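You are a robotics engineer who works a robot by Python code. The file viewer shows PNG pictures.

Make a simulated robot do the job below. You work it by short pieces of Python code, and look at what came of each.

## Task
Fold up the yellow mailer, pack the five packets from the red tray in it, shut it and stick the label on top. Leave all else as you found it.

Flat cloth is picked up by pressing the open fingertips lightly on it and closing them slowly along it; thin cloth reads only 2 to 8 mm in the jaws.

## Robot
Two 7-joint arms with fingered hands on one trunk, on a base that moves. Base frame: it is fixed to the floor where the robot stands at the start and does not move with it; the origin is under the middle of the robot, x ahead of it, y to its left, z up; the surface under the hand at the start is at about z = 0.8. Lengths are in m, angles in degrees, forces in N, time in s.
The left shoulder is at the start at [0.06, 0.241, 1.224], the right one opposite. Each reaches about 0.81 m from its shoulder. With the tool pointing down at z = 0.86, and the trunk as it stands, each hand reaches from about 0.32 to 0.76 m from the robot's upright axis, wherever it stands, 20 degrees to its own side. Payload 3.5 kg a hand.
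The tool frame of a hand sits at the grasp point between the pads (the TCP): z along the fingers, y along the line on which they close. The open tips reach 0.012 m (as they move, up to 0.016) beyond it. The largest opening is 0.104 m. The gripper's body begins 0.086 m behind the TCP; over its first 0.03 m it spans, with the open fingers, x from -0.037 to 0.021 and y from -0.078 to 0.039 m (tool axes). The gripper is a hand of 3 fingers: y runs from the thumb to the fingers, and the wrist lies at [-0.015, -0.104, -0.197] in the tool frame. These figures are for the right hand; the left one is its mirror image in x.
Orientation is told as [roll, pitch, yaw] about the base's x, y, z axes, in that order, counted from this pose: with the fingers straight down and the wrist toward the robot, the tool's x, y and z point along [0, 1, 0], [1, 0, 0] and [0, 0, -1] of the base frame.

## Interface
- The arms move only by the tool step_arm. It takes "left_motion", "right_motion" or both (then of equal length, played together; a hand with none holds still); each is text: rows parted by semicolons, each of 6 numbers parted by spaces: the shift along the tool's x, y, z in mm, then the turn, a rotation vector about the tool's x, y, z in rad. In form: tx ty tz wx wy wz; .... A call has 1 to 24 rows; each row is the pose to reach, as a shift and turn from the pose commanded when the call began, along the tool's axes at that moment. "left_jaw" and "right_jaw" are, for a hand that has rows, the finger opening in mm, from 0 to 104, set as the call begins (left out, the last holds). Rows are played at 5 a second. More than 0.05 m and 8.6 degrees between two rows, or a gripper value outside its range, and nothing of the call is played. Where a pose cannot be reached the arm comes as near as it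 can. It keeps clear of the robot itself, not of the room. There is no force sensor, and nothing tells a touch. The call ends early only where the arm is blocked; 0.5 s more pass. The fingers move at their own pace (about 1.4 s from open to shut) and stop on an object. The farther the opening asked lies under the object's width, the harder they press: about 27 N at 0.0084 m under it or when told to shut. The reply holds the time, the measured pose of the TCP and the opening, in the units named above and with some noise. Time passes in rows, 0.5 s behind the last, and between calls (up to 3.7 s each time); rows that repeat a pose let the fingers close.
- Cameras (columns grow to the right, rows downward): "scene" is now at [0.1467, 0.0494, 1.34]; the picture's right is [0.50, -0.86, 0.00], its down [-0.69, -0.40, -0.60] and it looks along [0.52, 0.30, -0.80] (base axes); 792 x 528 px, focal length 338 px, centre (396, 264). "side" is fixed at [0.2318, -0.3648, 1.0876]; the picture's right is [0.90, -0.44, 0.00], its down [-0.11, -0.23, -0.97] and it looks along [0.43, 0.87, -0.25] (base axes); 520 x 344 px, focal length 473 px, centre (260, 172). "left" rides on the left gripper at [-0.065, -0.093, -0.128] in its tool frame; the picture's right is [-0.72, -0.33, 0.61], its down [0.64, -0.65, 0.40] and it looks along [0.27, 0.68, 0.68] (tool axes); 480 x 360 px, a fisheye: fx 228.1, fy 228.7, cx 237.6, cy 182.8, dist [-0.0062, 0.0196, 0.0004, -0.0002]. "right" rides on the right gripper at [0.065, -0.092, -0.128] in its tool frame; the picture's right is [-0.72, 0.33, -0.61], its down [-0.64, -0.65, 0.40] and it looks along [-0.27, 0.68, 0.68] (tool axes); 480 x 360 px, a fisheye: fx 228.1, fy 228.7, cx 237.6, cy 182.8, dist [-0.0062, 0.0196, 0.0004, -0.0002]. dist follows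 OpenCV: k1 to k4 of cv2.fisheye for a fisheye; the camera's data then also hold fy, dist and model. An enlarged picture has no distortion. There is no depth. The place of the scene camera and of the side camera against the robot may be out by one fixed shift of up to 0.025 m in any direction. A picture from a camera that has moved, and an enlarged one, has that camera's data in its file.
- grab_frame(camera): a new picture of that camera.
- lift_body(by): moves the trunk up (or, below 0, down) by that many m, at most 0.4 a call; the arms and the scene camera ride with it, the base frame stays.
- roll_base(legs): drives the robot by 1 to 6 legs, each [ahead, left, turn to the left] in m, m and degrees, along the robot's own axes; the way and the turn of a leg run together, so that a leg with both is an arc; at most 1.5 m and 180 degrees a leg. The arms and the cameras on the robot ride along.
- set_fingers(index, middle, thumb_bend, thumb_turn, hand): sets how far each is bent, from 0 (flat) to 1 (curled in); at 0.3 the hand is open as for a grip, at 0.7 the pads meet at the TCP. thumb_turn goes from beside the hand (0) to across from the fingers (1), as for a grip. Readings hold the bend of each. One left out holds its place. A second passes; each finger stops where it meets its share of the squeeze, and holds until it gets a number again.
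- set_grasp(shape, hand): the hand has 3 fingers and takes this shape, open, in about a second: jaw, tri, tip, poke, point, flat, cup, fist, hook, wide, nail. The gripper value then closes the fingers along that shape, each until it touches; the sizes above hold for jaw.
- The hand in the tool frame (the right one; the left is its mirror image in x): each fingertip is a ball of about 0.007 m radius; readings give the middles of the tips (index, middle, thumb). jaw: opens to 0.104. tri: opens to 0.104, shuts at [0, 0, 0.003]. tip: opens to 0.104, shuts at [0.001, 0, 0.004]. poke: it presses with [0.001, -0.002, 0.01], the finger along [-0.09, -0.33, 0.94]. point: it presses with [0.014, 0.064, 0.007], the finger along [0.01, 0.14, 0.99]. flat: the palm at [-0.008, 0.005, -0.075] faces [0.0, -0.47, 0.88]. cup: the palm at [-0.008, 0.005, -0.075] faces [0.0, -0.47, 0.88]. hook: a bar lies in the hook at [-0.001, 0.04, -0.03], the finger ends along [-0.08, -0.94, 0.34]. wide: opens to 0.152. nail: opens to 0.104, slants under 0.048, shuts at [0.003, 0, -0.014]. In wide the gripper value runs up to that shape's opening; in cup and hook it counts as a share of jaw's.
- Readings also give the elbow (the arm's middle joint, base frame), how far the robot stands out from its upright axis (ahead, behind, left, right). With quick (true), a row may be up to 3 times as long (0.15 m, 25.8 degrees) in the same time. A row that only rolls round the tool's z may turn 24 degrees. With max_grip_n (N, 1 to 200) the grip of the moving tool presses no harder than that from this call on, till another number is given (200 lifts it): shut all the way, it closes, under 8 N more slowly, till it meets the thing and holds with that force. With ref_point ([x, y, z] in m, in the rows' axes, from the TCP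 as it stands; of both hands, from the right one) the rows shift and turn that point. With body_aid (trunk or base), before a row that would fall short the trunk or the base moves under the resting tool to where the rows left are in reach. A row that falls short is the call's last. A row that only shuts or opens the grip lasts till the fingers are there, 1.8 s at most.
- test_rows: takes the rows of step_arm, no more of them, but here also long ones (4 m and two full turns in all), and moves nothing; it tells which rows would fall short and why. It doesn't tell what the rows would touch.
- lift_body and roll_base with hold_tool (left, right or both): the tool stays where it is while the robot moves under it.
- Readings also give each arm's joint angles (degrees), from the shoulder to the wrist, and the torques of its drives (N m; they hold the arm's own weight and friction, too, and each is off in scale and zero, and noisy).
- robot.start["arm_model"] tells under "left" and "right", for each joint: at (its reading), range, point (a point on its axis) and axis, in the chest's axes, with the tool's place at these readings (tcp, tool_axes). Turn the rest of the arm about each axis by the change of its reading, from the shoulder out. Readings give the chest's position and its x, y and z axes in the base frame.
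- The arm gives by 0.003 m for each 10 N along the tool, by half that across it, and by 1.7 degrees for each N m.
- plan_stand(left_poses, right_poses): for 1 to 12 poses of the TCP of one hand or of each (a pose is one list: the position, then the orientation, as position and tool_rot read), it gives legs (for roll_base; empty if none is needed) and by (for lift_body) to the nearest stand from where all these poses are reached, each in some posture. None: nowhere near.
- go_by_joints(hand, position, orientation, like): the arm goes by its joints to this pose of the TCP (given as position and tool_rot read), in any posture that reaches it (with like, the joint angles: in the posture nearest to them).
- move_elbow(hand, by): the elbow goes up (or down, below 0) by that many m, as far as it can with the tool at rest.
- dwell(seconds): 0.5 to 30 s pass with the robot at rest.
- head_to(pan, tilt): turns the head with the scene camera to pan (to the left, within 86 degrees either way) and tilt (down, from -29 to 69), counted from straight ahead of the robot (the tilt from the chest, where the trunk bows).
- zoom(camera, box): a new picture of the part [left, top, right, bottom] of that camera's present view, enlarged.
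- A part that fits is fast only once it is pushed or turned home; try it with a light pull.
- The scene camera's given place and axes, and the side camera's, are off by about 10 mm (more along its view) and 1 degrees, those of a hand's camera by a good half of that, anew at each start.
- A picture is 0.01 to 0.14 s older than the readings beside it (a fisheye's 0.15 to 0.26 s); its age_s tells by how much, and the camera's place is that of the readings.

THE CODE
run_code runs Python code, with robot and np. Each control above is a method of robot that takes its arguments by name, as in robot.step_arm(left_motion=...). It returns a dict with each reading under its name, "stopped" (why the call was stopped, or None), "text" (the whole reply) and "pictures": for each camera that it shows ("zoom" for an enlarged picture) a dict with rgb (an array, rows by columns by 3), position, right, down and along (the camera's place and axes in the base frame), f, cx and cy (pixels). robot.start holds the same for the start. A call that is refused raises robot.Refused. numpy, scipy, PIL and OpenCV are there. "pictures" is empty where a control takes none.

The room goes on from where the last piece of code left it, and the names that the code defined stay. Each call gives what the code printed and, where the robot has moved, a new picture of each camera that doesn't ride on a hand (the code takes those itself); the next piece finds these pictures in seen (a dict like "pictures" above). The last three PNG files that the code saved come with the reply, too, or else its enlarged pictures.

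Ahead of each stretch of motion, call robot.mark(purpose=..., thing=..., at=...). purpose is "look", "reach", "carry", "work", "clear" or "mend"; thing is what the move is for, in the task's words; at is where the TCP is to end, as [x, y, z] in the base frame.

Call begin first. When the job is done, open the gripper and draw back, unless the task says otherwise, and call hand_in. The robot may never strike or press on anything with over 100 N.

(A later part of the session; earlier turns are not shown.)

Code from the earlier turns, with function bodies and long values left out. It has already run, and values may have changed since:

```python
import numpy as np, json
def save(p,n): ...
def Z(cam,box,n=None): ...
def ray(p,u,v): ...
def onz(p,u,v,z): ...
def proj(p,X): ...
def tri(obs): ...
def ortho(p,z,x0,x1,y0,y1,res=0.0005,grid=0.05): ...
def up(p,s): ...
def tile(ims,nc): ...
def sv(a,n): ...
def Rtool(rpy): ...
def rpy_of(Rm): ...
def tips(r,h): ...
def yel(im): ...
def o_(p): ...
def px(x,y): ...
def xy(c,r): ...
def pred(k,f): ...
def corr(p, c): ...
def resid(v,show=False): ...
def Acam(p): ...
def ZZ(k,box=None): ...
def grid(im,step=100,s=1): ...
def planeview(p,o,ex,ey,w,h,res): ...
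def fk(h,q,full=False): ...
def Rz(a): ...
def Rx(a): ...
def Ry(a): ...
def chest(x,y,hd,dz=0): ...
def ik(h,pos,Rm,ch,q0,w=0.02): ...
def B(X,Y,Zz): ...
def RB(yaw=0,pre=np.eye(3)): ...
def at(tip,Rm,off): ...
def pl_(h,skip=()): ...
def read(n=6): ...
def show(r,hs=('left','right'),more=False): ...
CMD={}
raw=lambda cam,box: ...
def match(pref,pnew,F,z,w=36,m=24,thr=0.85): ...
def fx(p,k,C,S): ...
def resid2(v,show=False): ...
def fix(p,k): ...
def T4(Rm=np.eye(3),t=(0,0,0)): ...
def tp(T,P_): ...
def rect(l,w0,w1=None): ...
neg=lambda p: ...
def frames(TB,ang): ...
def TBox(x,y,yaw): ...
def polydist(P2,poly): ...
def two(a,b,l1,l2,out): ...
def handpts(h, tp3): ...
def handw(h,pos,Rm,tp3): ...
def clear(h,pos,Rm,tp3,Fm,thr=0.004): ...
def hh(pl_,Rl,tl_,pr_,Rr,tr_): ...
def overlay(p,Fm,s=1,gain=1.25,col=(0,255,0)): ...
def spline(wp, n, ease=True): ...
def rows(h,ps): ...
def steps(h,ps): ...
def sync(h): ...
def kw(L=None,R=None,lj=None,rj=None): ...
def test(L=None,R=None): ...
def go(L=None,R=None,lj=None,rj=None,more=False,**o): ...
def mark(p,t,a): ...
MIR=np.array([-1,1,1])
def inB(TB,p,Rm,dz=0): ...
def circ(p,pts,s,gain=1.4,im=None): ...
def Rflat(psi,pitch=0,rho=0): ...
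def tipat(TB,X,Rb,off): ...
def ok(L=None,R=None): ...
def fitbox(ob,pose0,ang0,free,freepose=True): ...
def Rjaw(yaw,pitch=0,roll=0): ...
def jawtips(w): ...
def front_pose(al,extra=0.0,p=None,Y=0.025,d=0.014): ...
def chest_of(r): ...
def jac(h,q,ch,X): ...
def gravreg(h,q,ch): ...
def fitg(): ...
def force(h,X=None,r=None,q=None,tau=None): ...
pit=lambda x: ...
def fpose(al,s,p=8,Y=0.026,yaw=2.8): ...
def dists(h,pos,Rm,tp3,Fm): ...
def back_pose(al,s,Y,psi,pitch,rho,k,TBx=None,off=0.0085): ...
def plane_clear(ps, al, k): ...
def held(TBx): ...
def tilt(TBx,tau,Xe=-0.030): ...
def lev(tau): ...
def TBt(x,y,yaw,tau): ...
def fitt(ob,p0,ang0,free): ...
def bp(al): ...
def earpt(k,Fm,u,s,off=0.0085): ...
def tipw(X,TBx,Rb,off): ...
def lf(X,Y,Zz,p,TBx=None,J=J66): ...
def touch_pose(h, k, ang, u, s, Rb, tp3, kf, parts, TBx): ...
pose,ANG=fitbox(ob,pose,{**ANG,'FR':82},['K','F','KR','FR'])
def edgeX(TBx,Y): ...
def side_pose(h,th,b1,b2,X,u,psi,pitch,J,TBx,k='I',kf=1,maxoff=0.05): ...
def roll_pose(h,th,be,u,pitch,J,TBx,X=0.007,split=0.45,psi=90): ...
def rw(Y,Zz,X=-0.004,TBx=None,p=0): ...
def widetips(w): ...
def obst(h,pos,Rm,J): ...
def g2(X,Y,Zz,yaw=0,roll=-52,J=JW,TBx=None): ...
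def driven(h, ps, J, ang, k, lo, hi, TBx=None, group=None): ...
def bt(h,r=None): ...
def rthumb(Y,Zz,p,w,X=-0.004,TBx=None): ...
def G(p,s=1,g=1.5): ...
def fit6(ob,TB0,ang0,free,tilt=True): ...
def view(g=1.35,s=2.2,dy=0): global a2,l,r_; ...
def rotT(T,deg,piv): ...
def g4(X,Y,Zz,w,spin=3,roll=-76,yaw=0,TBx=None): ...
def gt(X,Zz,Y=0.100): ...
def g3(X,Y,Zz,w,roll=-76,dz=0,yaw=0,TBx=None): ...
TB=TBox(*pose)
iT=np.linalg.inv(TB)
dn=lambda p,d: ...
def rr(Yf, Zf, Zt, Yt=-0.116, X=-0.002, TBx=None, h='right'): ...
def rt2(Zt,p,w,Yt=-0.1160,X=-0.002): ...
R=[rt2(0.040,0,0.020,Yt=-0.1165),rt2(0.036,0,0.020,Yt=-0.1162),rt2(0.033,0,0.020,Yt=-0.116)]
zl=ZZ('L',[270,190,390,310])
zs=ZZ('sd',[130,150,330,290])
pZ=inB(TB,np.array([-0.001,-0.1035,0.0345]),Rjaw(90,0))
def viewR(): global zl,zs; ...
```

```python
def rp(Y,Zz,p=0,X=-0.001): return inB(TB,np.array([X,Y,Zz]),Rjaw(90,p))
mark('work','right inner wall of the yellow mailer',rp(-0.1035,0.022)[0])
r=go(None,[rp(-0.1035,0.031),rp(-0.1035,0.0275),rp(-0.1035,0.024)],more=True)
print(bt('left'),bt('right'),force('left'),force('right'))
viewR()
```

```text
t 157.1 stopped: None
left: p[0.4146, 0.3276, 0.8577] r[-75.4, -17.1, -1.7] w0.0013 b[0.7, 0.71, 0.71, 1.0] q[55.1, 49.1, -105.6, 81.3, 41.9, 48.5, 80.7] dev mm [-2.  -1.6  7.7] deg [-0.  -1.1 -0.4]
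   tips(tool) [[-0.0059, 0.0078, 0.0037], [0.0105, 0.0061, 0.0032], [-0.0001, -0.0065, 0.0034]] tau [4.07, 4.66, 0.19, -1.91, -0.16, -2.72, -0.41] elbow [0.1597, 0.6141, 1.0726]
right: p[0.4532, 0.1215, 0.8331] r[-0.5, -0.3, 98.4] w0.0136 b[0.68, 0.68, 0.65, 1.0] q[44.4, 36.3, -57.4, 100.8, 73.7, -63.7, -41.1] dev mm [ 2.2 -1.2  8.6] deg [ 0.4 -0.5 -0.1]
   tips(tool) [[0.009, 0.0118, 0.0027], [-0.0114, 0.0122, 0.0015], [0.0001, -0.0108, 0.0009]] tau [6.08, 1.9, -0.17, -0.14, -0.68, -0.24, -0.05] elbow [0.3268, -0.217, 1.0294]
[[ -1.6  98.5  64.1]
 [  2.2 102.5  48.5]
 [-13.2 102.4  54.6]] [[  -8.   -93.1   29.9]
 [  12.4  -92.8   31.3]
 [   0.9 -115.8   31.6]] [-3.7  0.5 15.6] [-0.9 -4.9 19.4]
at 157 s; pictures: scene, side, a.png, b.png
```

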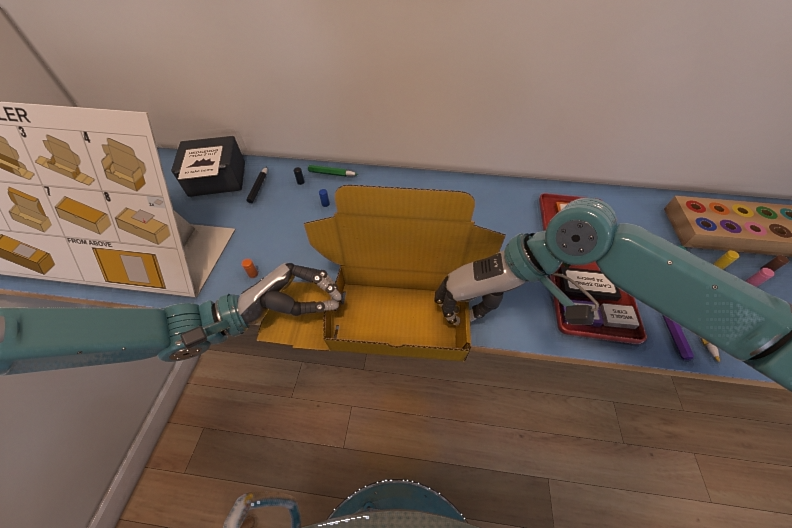

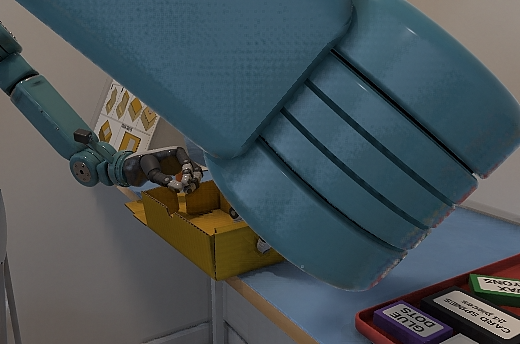

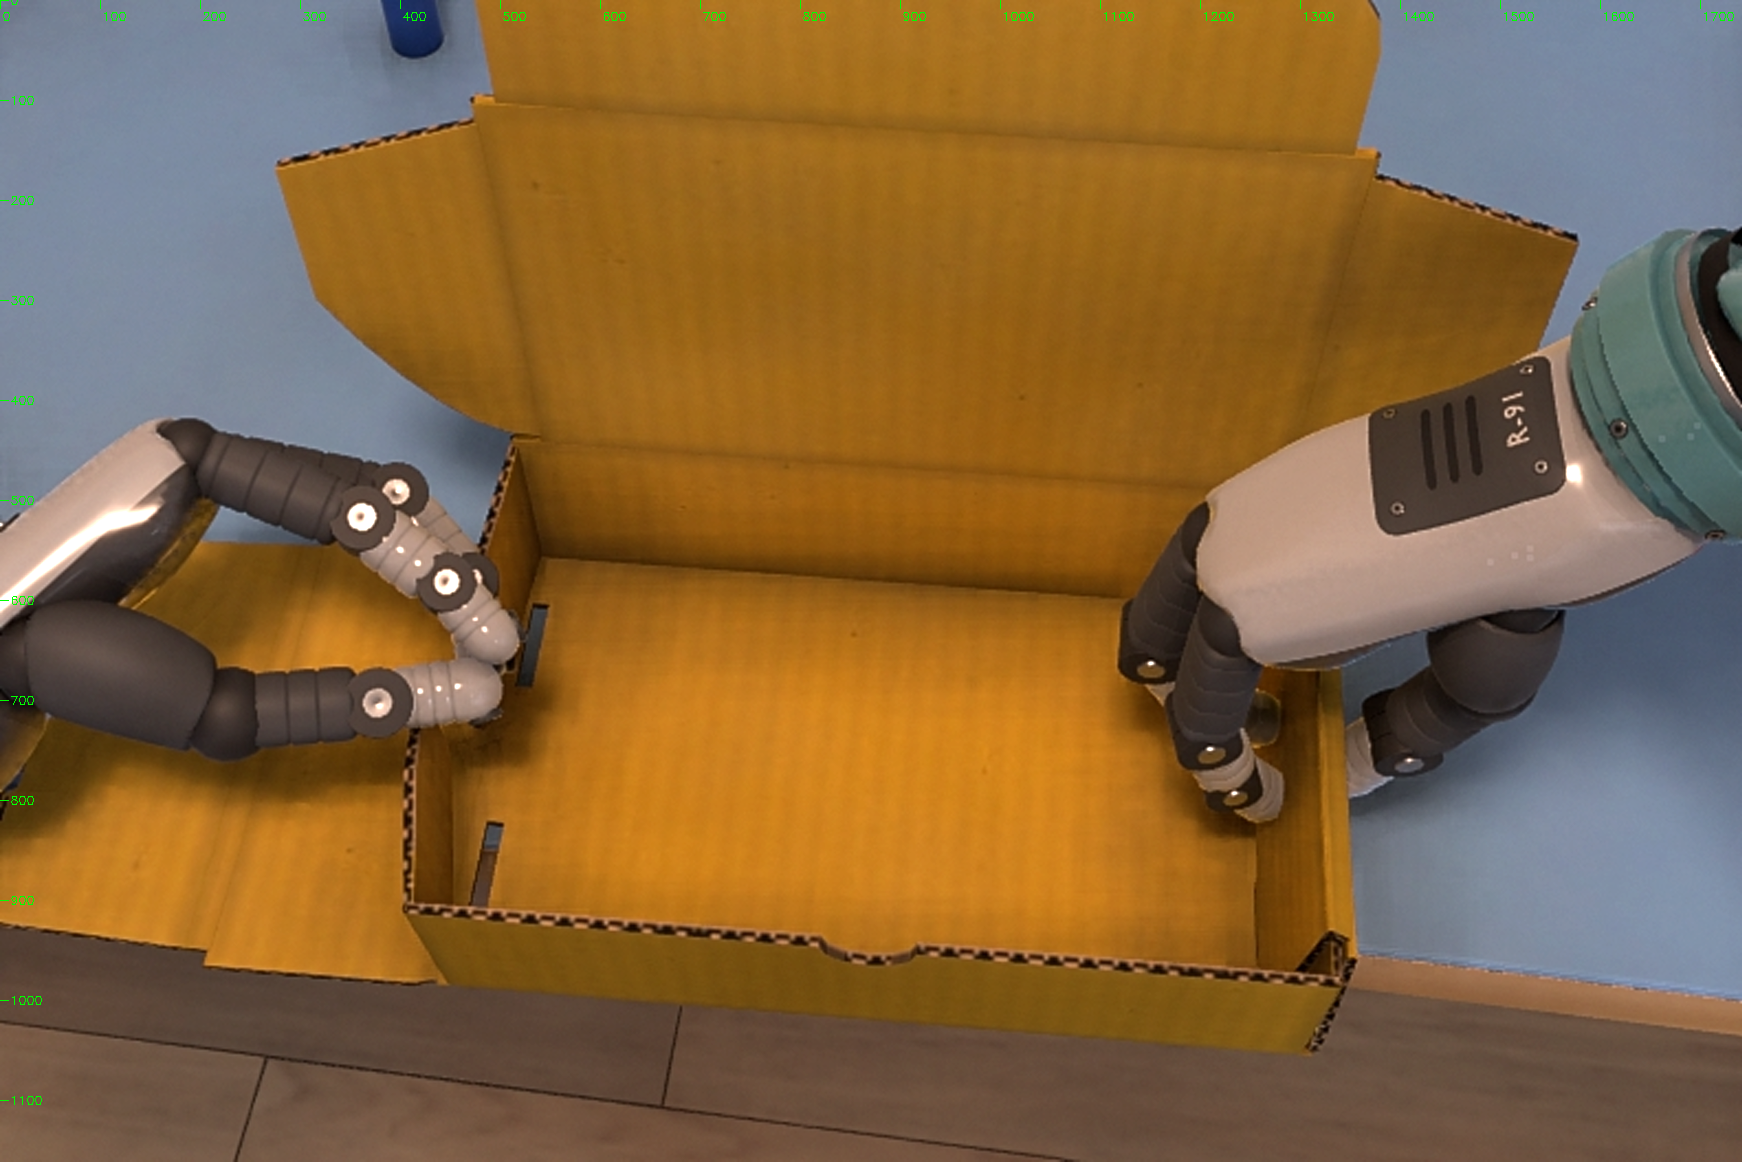

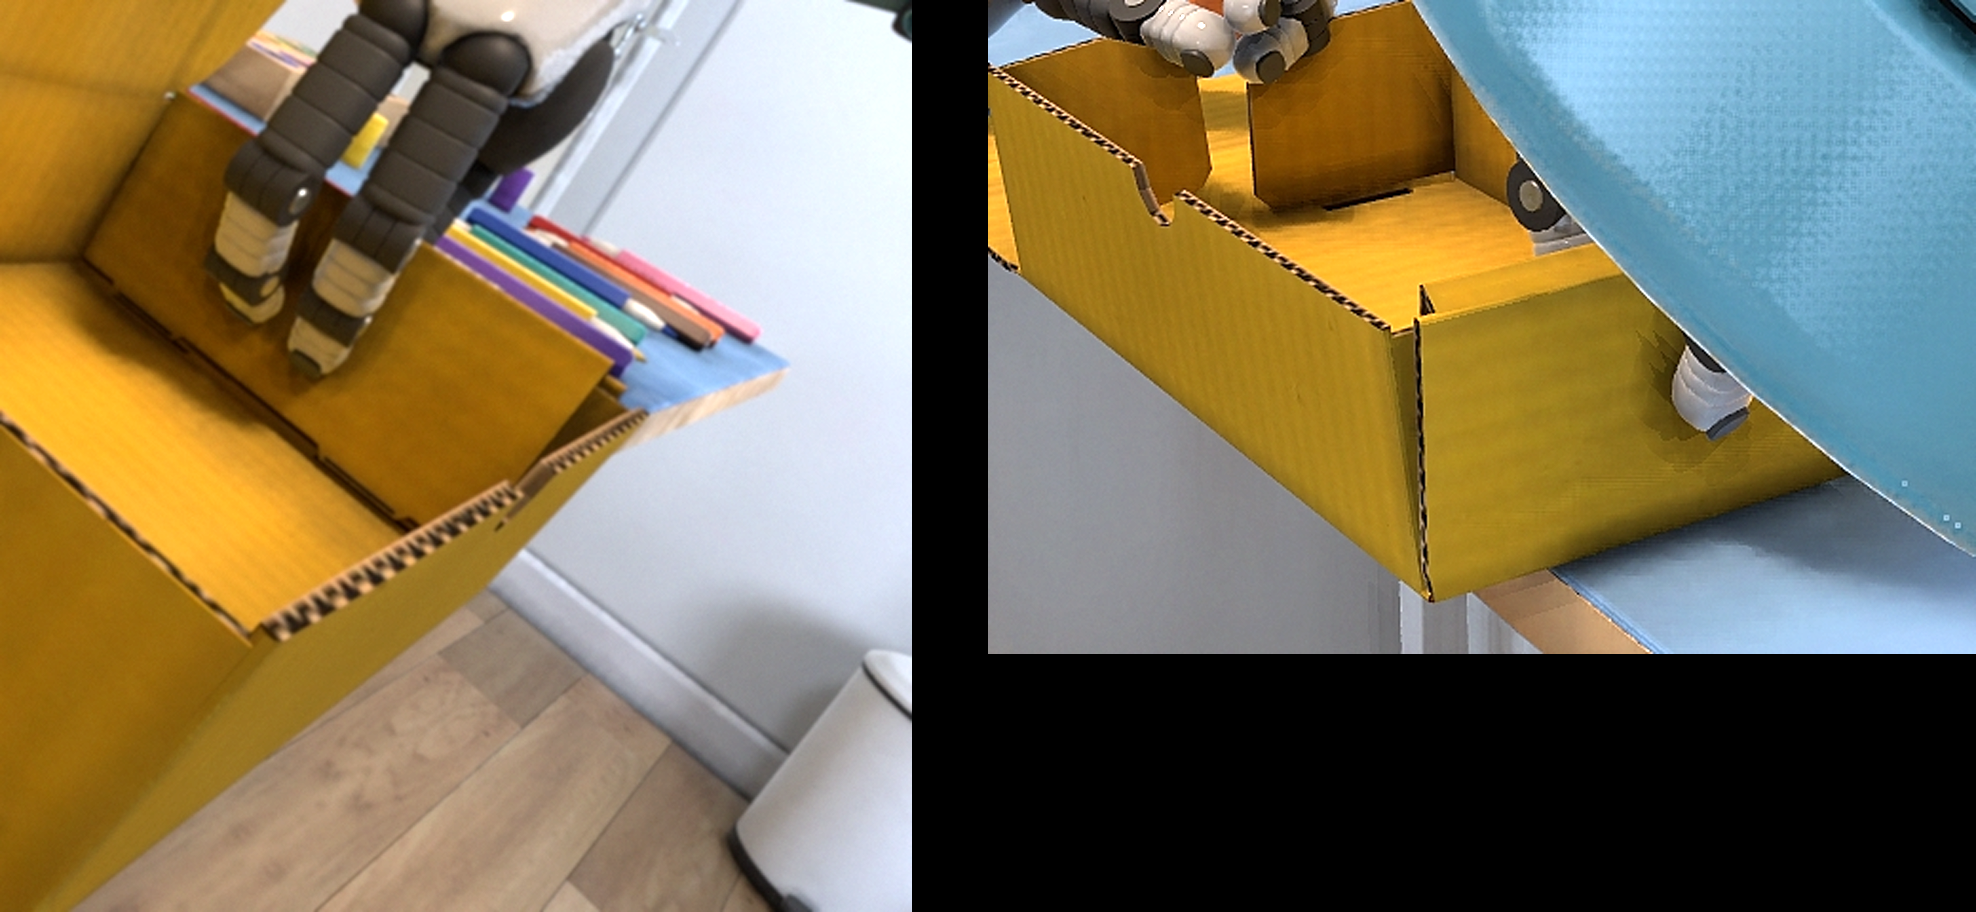

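```python
z1=ZZ('sd',[195,215,245,255]); z2=ZZ('sc',[445,335,485,365]); z3=ZZ('R',[140,145,200,205])
an={**ANG,'F':84.5,'K':90.5,'RO':90,'RS':25,'RI':141,'FR':90,'KR':90}
Fm=frames(TB,an); Fs={k:Fm[k] for k in('RO','RS','RI','F','FR')}
sv(tile([G(z1,1.8,2.0),G(z2,1.2,1.5)],2),'a.png'); sv(tile([overlay(z1,Fs,1.8,2.0),overlay(z2,Fs,1.2,1.5)],2),'b.png'); sv(G(z3,2,2.0),'c.png')
```

```text
at 157 s; pictures: a.png, b.png, c.png
```

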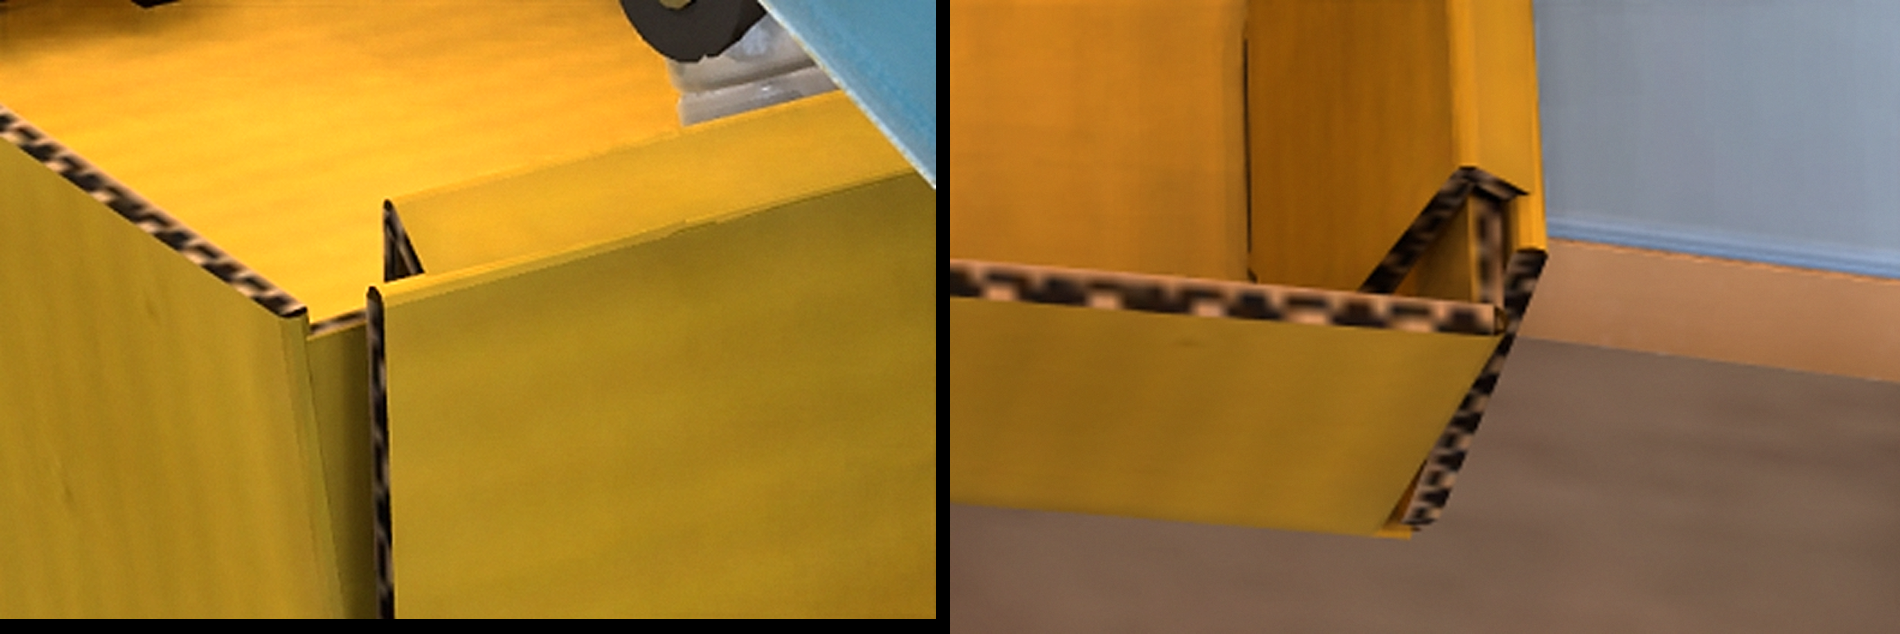

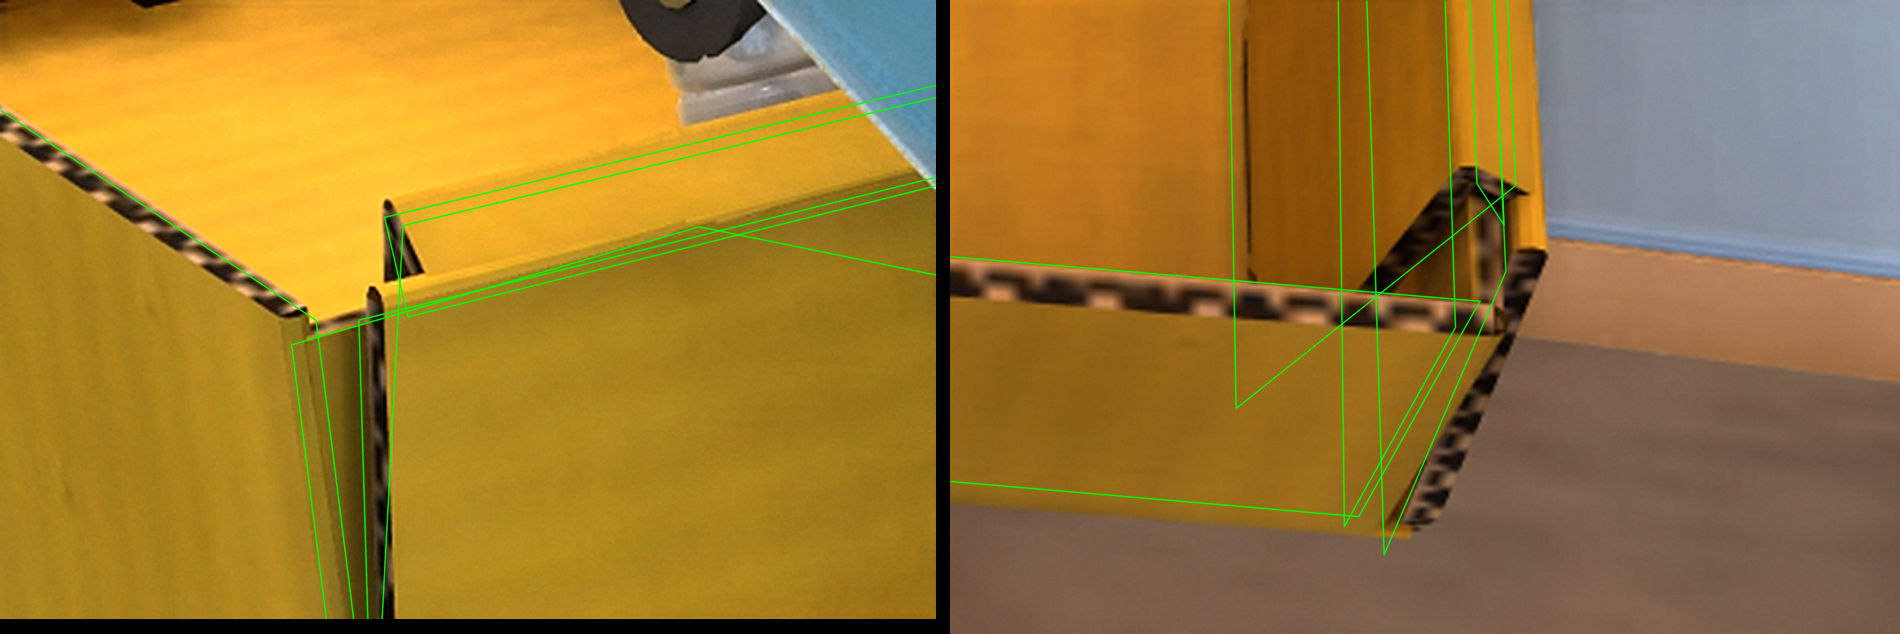

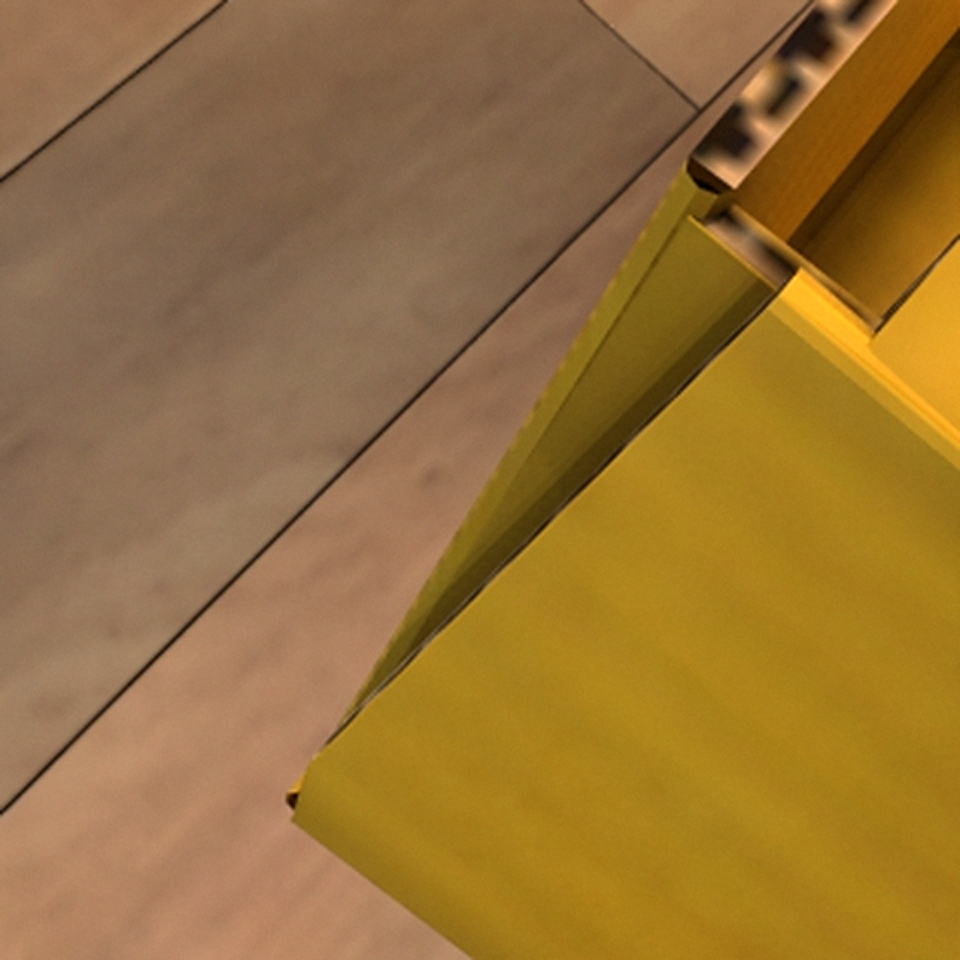

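```python
pL=CMD['left']; upL=(pL[0]+[0,0,0.0065],pL[1])
print(np.round(tp(iT,pL[0]),4))
mark('work','front and back walls of the yellow mailer',upL[0])
r=go([spline([pL,upL],2)[0],upL],[rp(-0.103,0.028),rp(-0.1015,0.032)])
print(force('left'),force('right'))
r=go([upL]*2,[rp(-0.1005,0.032)]*2,lj=28,rj=19,more=True)
print(bt('left'),bt('right'),force('left'),force('right'))
view(); zr=ZZ('R',[230,60,340,170]); sv(G(zr,1.9,1.9),'b.png')
```

```text
[-0.0045  0.1059  0.0495]
t 158.0 stopped: None
left: p[0.4154, 0.3263, 0.8597] r[-75.2, -16.4, -1.7] w0.0013 b[0.69, 0.7, 0.7, 1.0] q[55.5, 49.9, -105.6, 82.8, 41.9, 47.3, 80.8] dev mm [-1.2 -2.9  3.2] deg [ 0.2 -0.4 -0.3]
right: p[0.4517, 0.1215, 0.8341] r[-0.3, 0.1, 98.4] w0.0133 b[0.68, 0.68, 0.65, 1.0] q[44.7, 36.2, -57.4, 101.1, 73.4, -64.2, -40.4] dev mm [ 1.  -3.1  1.6] deg [-0.1 -0.3 -0.1]
[-1.6  0.   5.5] [ 1.1 -4.3  6.5]
t 159.7 stopped: None
left: p[0.4151, 0.3267, 0.8601] r[-75.2, -16.4, -1.8] w0.0255 b[0.7, 0.61, 0.62, 1.0] q[55.6, 50.0, -105.6, 83.0, 41.9, 47.2, 80.9] dev mm [-1.5 -2.5  3.6] deg [ 0.2 -0.4 -0.4]
   tips(tool) [[-0.0049, 0.0111, 0.0006], [0.0099, 0.0204, 0.0024], [-0.0024, -0.0091, -0.0005]] tau [6.57, 3.33, 3.28, 0.27, 0.27, -0.26, -0.15] elbow [0.157, 0.6201, 1.0786]
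right: p[0.4517, 0.1259, 0.8323] r[-0.1, 0.0, 98.5] w0.02 b[0.63, 0.63, 0.63, 1.0] q[44.7, 35.7, -57.7, 100.7, 73.4, -64.1, -40.5] dev mm [ 1.1  0.3 -0.2] deg [ 0.  -0.1 -0. ]
   tips(tool) [[0.0077, 0.0164, 0.0046], [-0.0112, 0.0165, 0.0022], [0.0002, -0.0164, 0.0021]] tau [11.44, 2.12, 4.32, 3.63, 0.02, 0.3, 0.13] elbow [0.3325, -0.2117, 1.028]
[[  2.6 100.1  67.1]
 [ 15.8  99.8  55.6]
 [-15.6 105.2  59.4]] [[  -7.5  -84.    27.2]
 [  11.4  -83.9   29.6]
 [  -0.  -116.8   29.7]] [-2.1  0.4  5.2] [-0.4 -0.6  2. ]
at 161 s; pictures: scene, side, a.png, b.png
```

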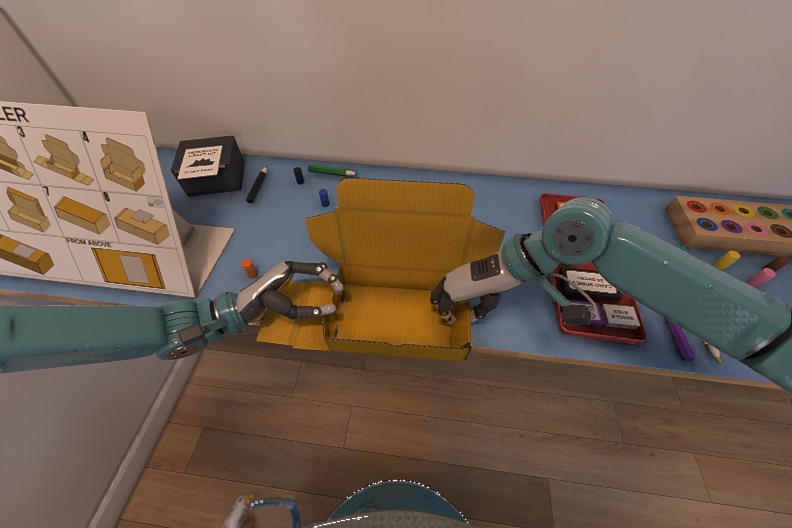

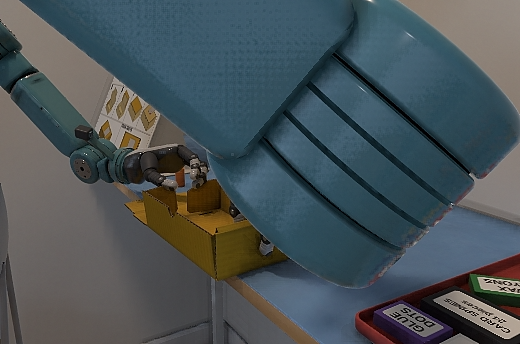

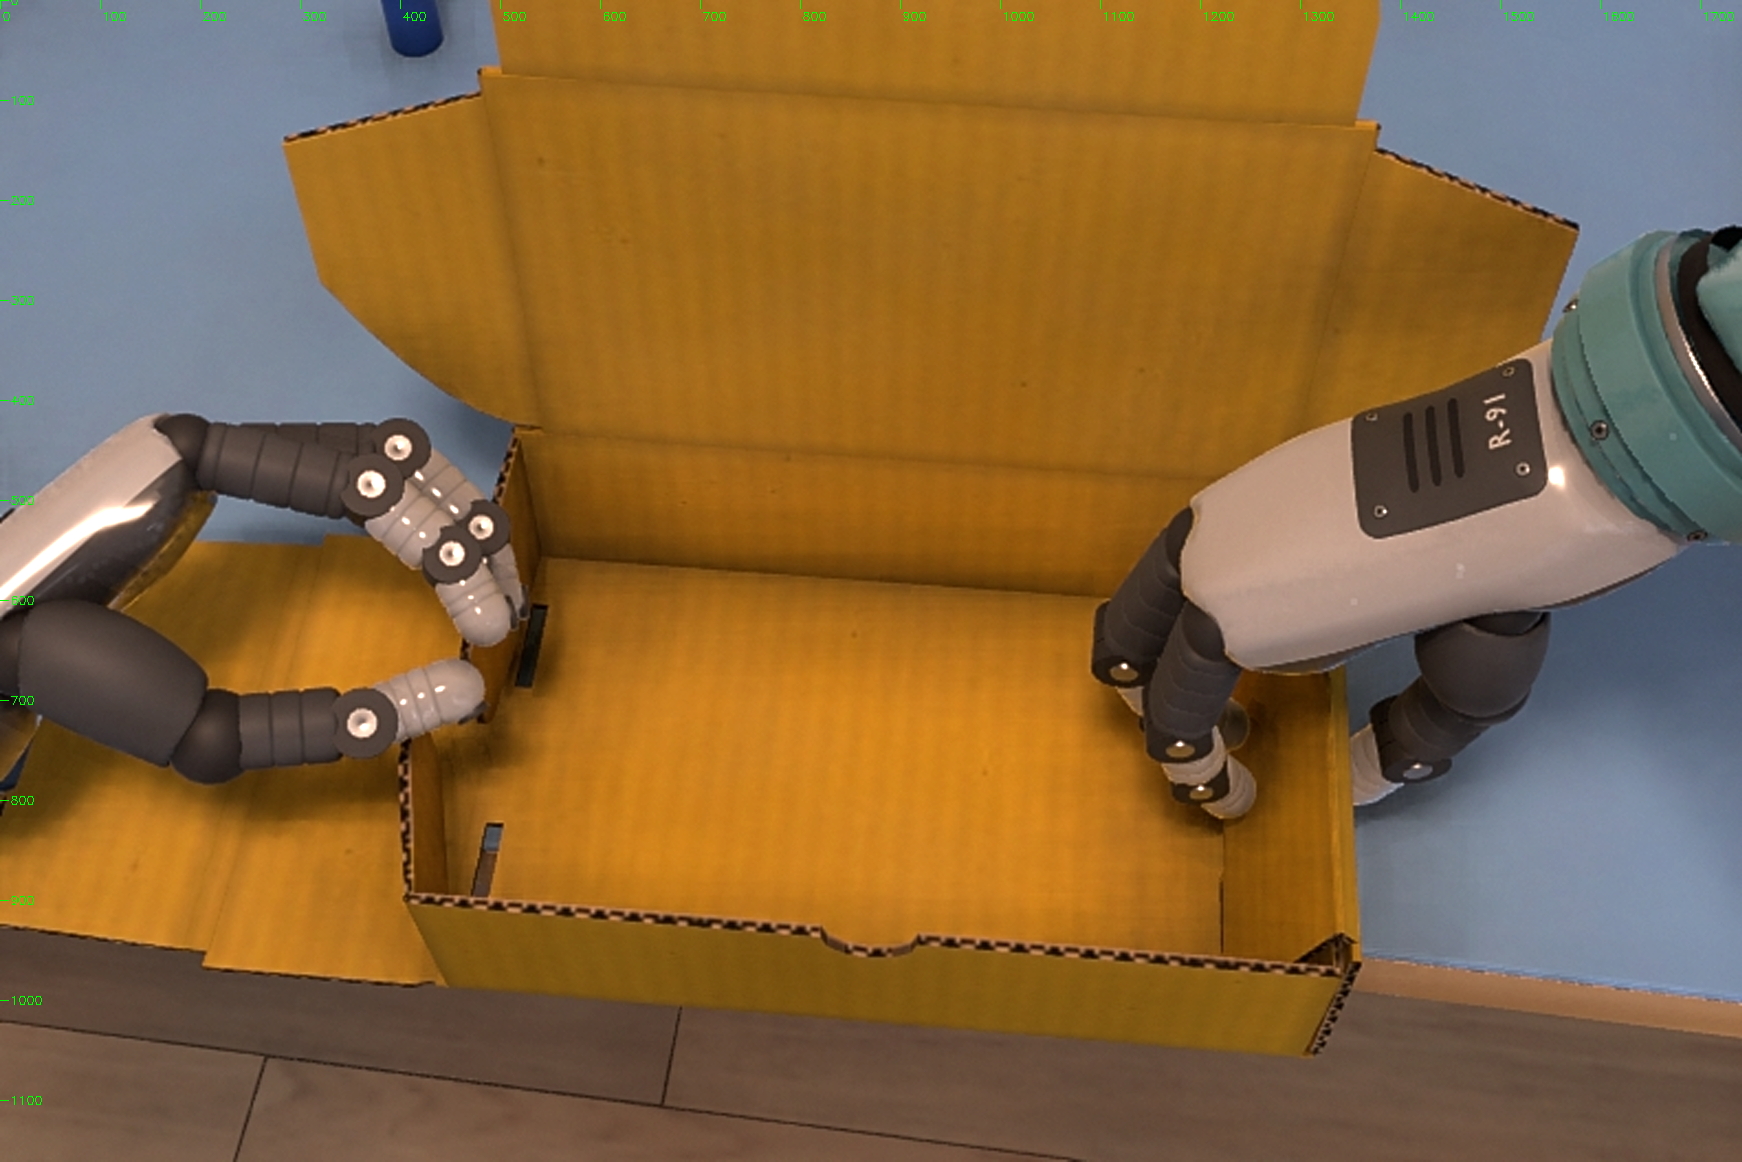

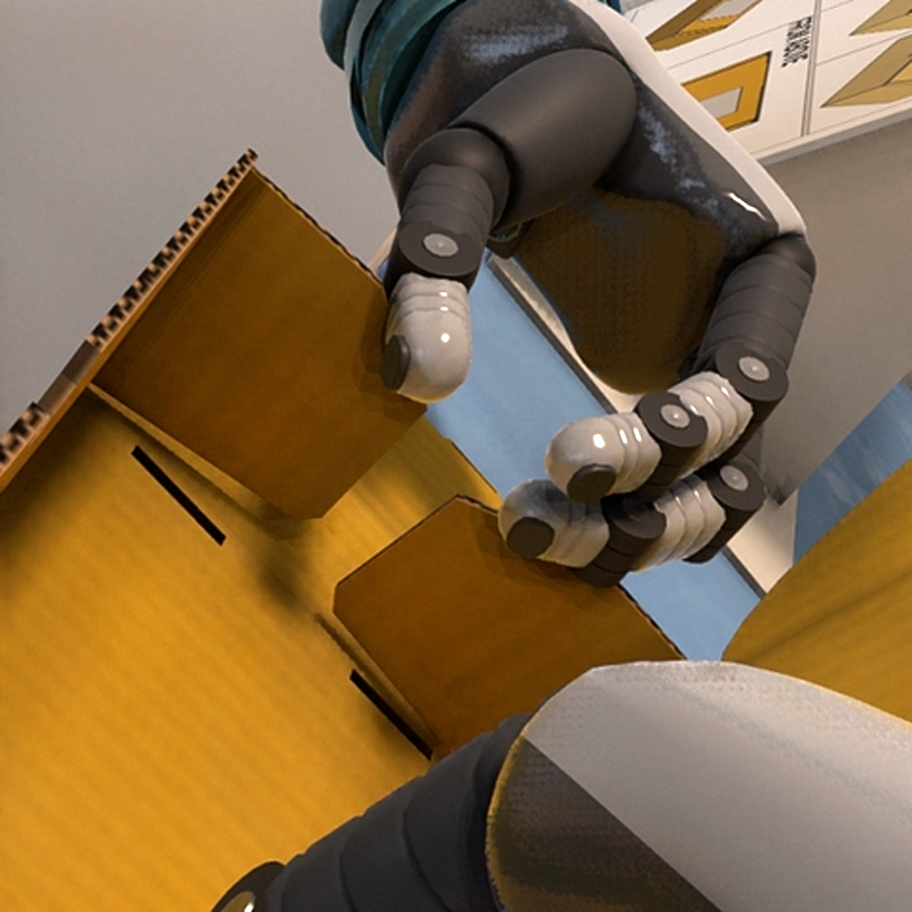

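```python
viewR()
```

```text
at 161 s; pictures: a.png, b.png
```

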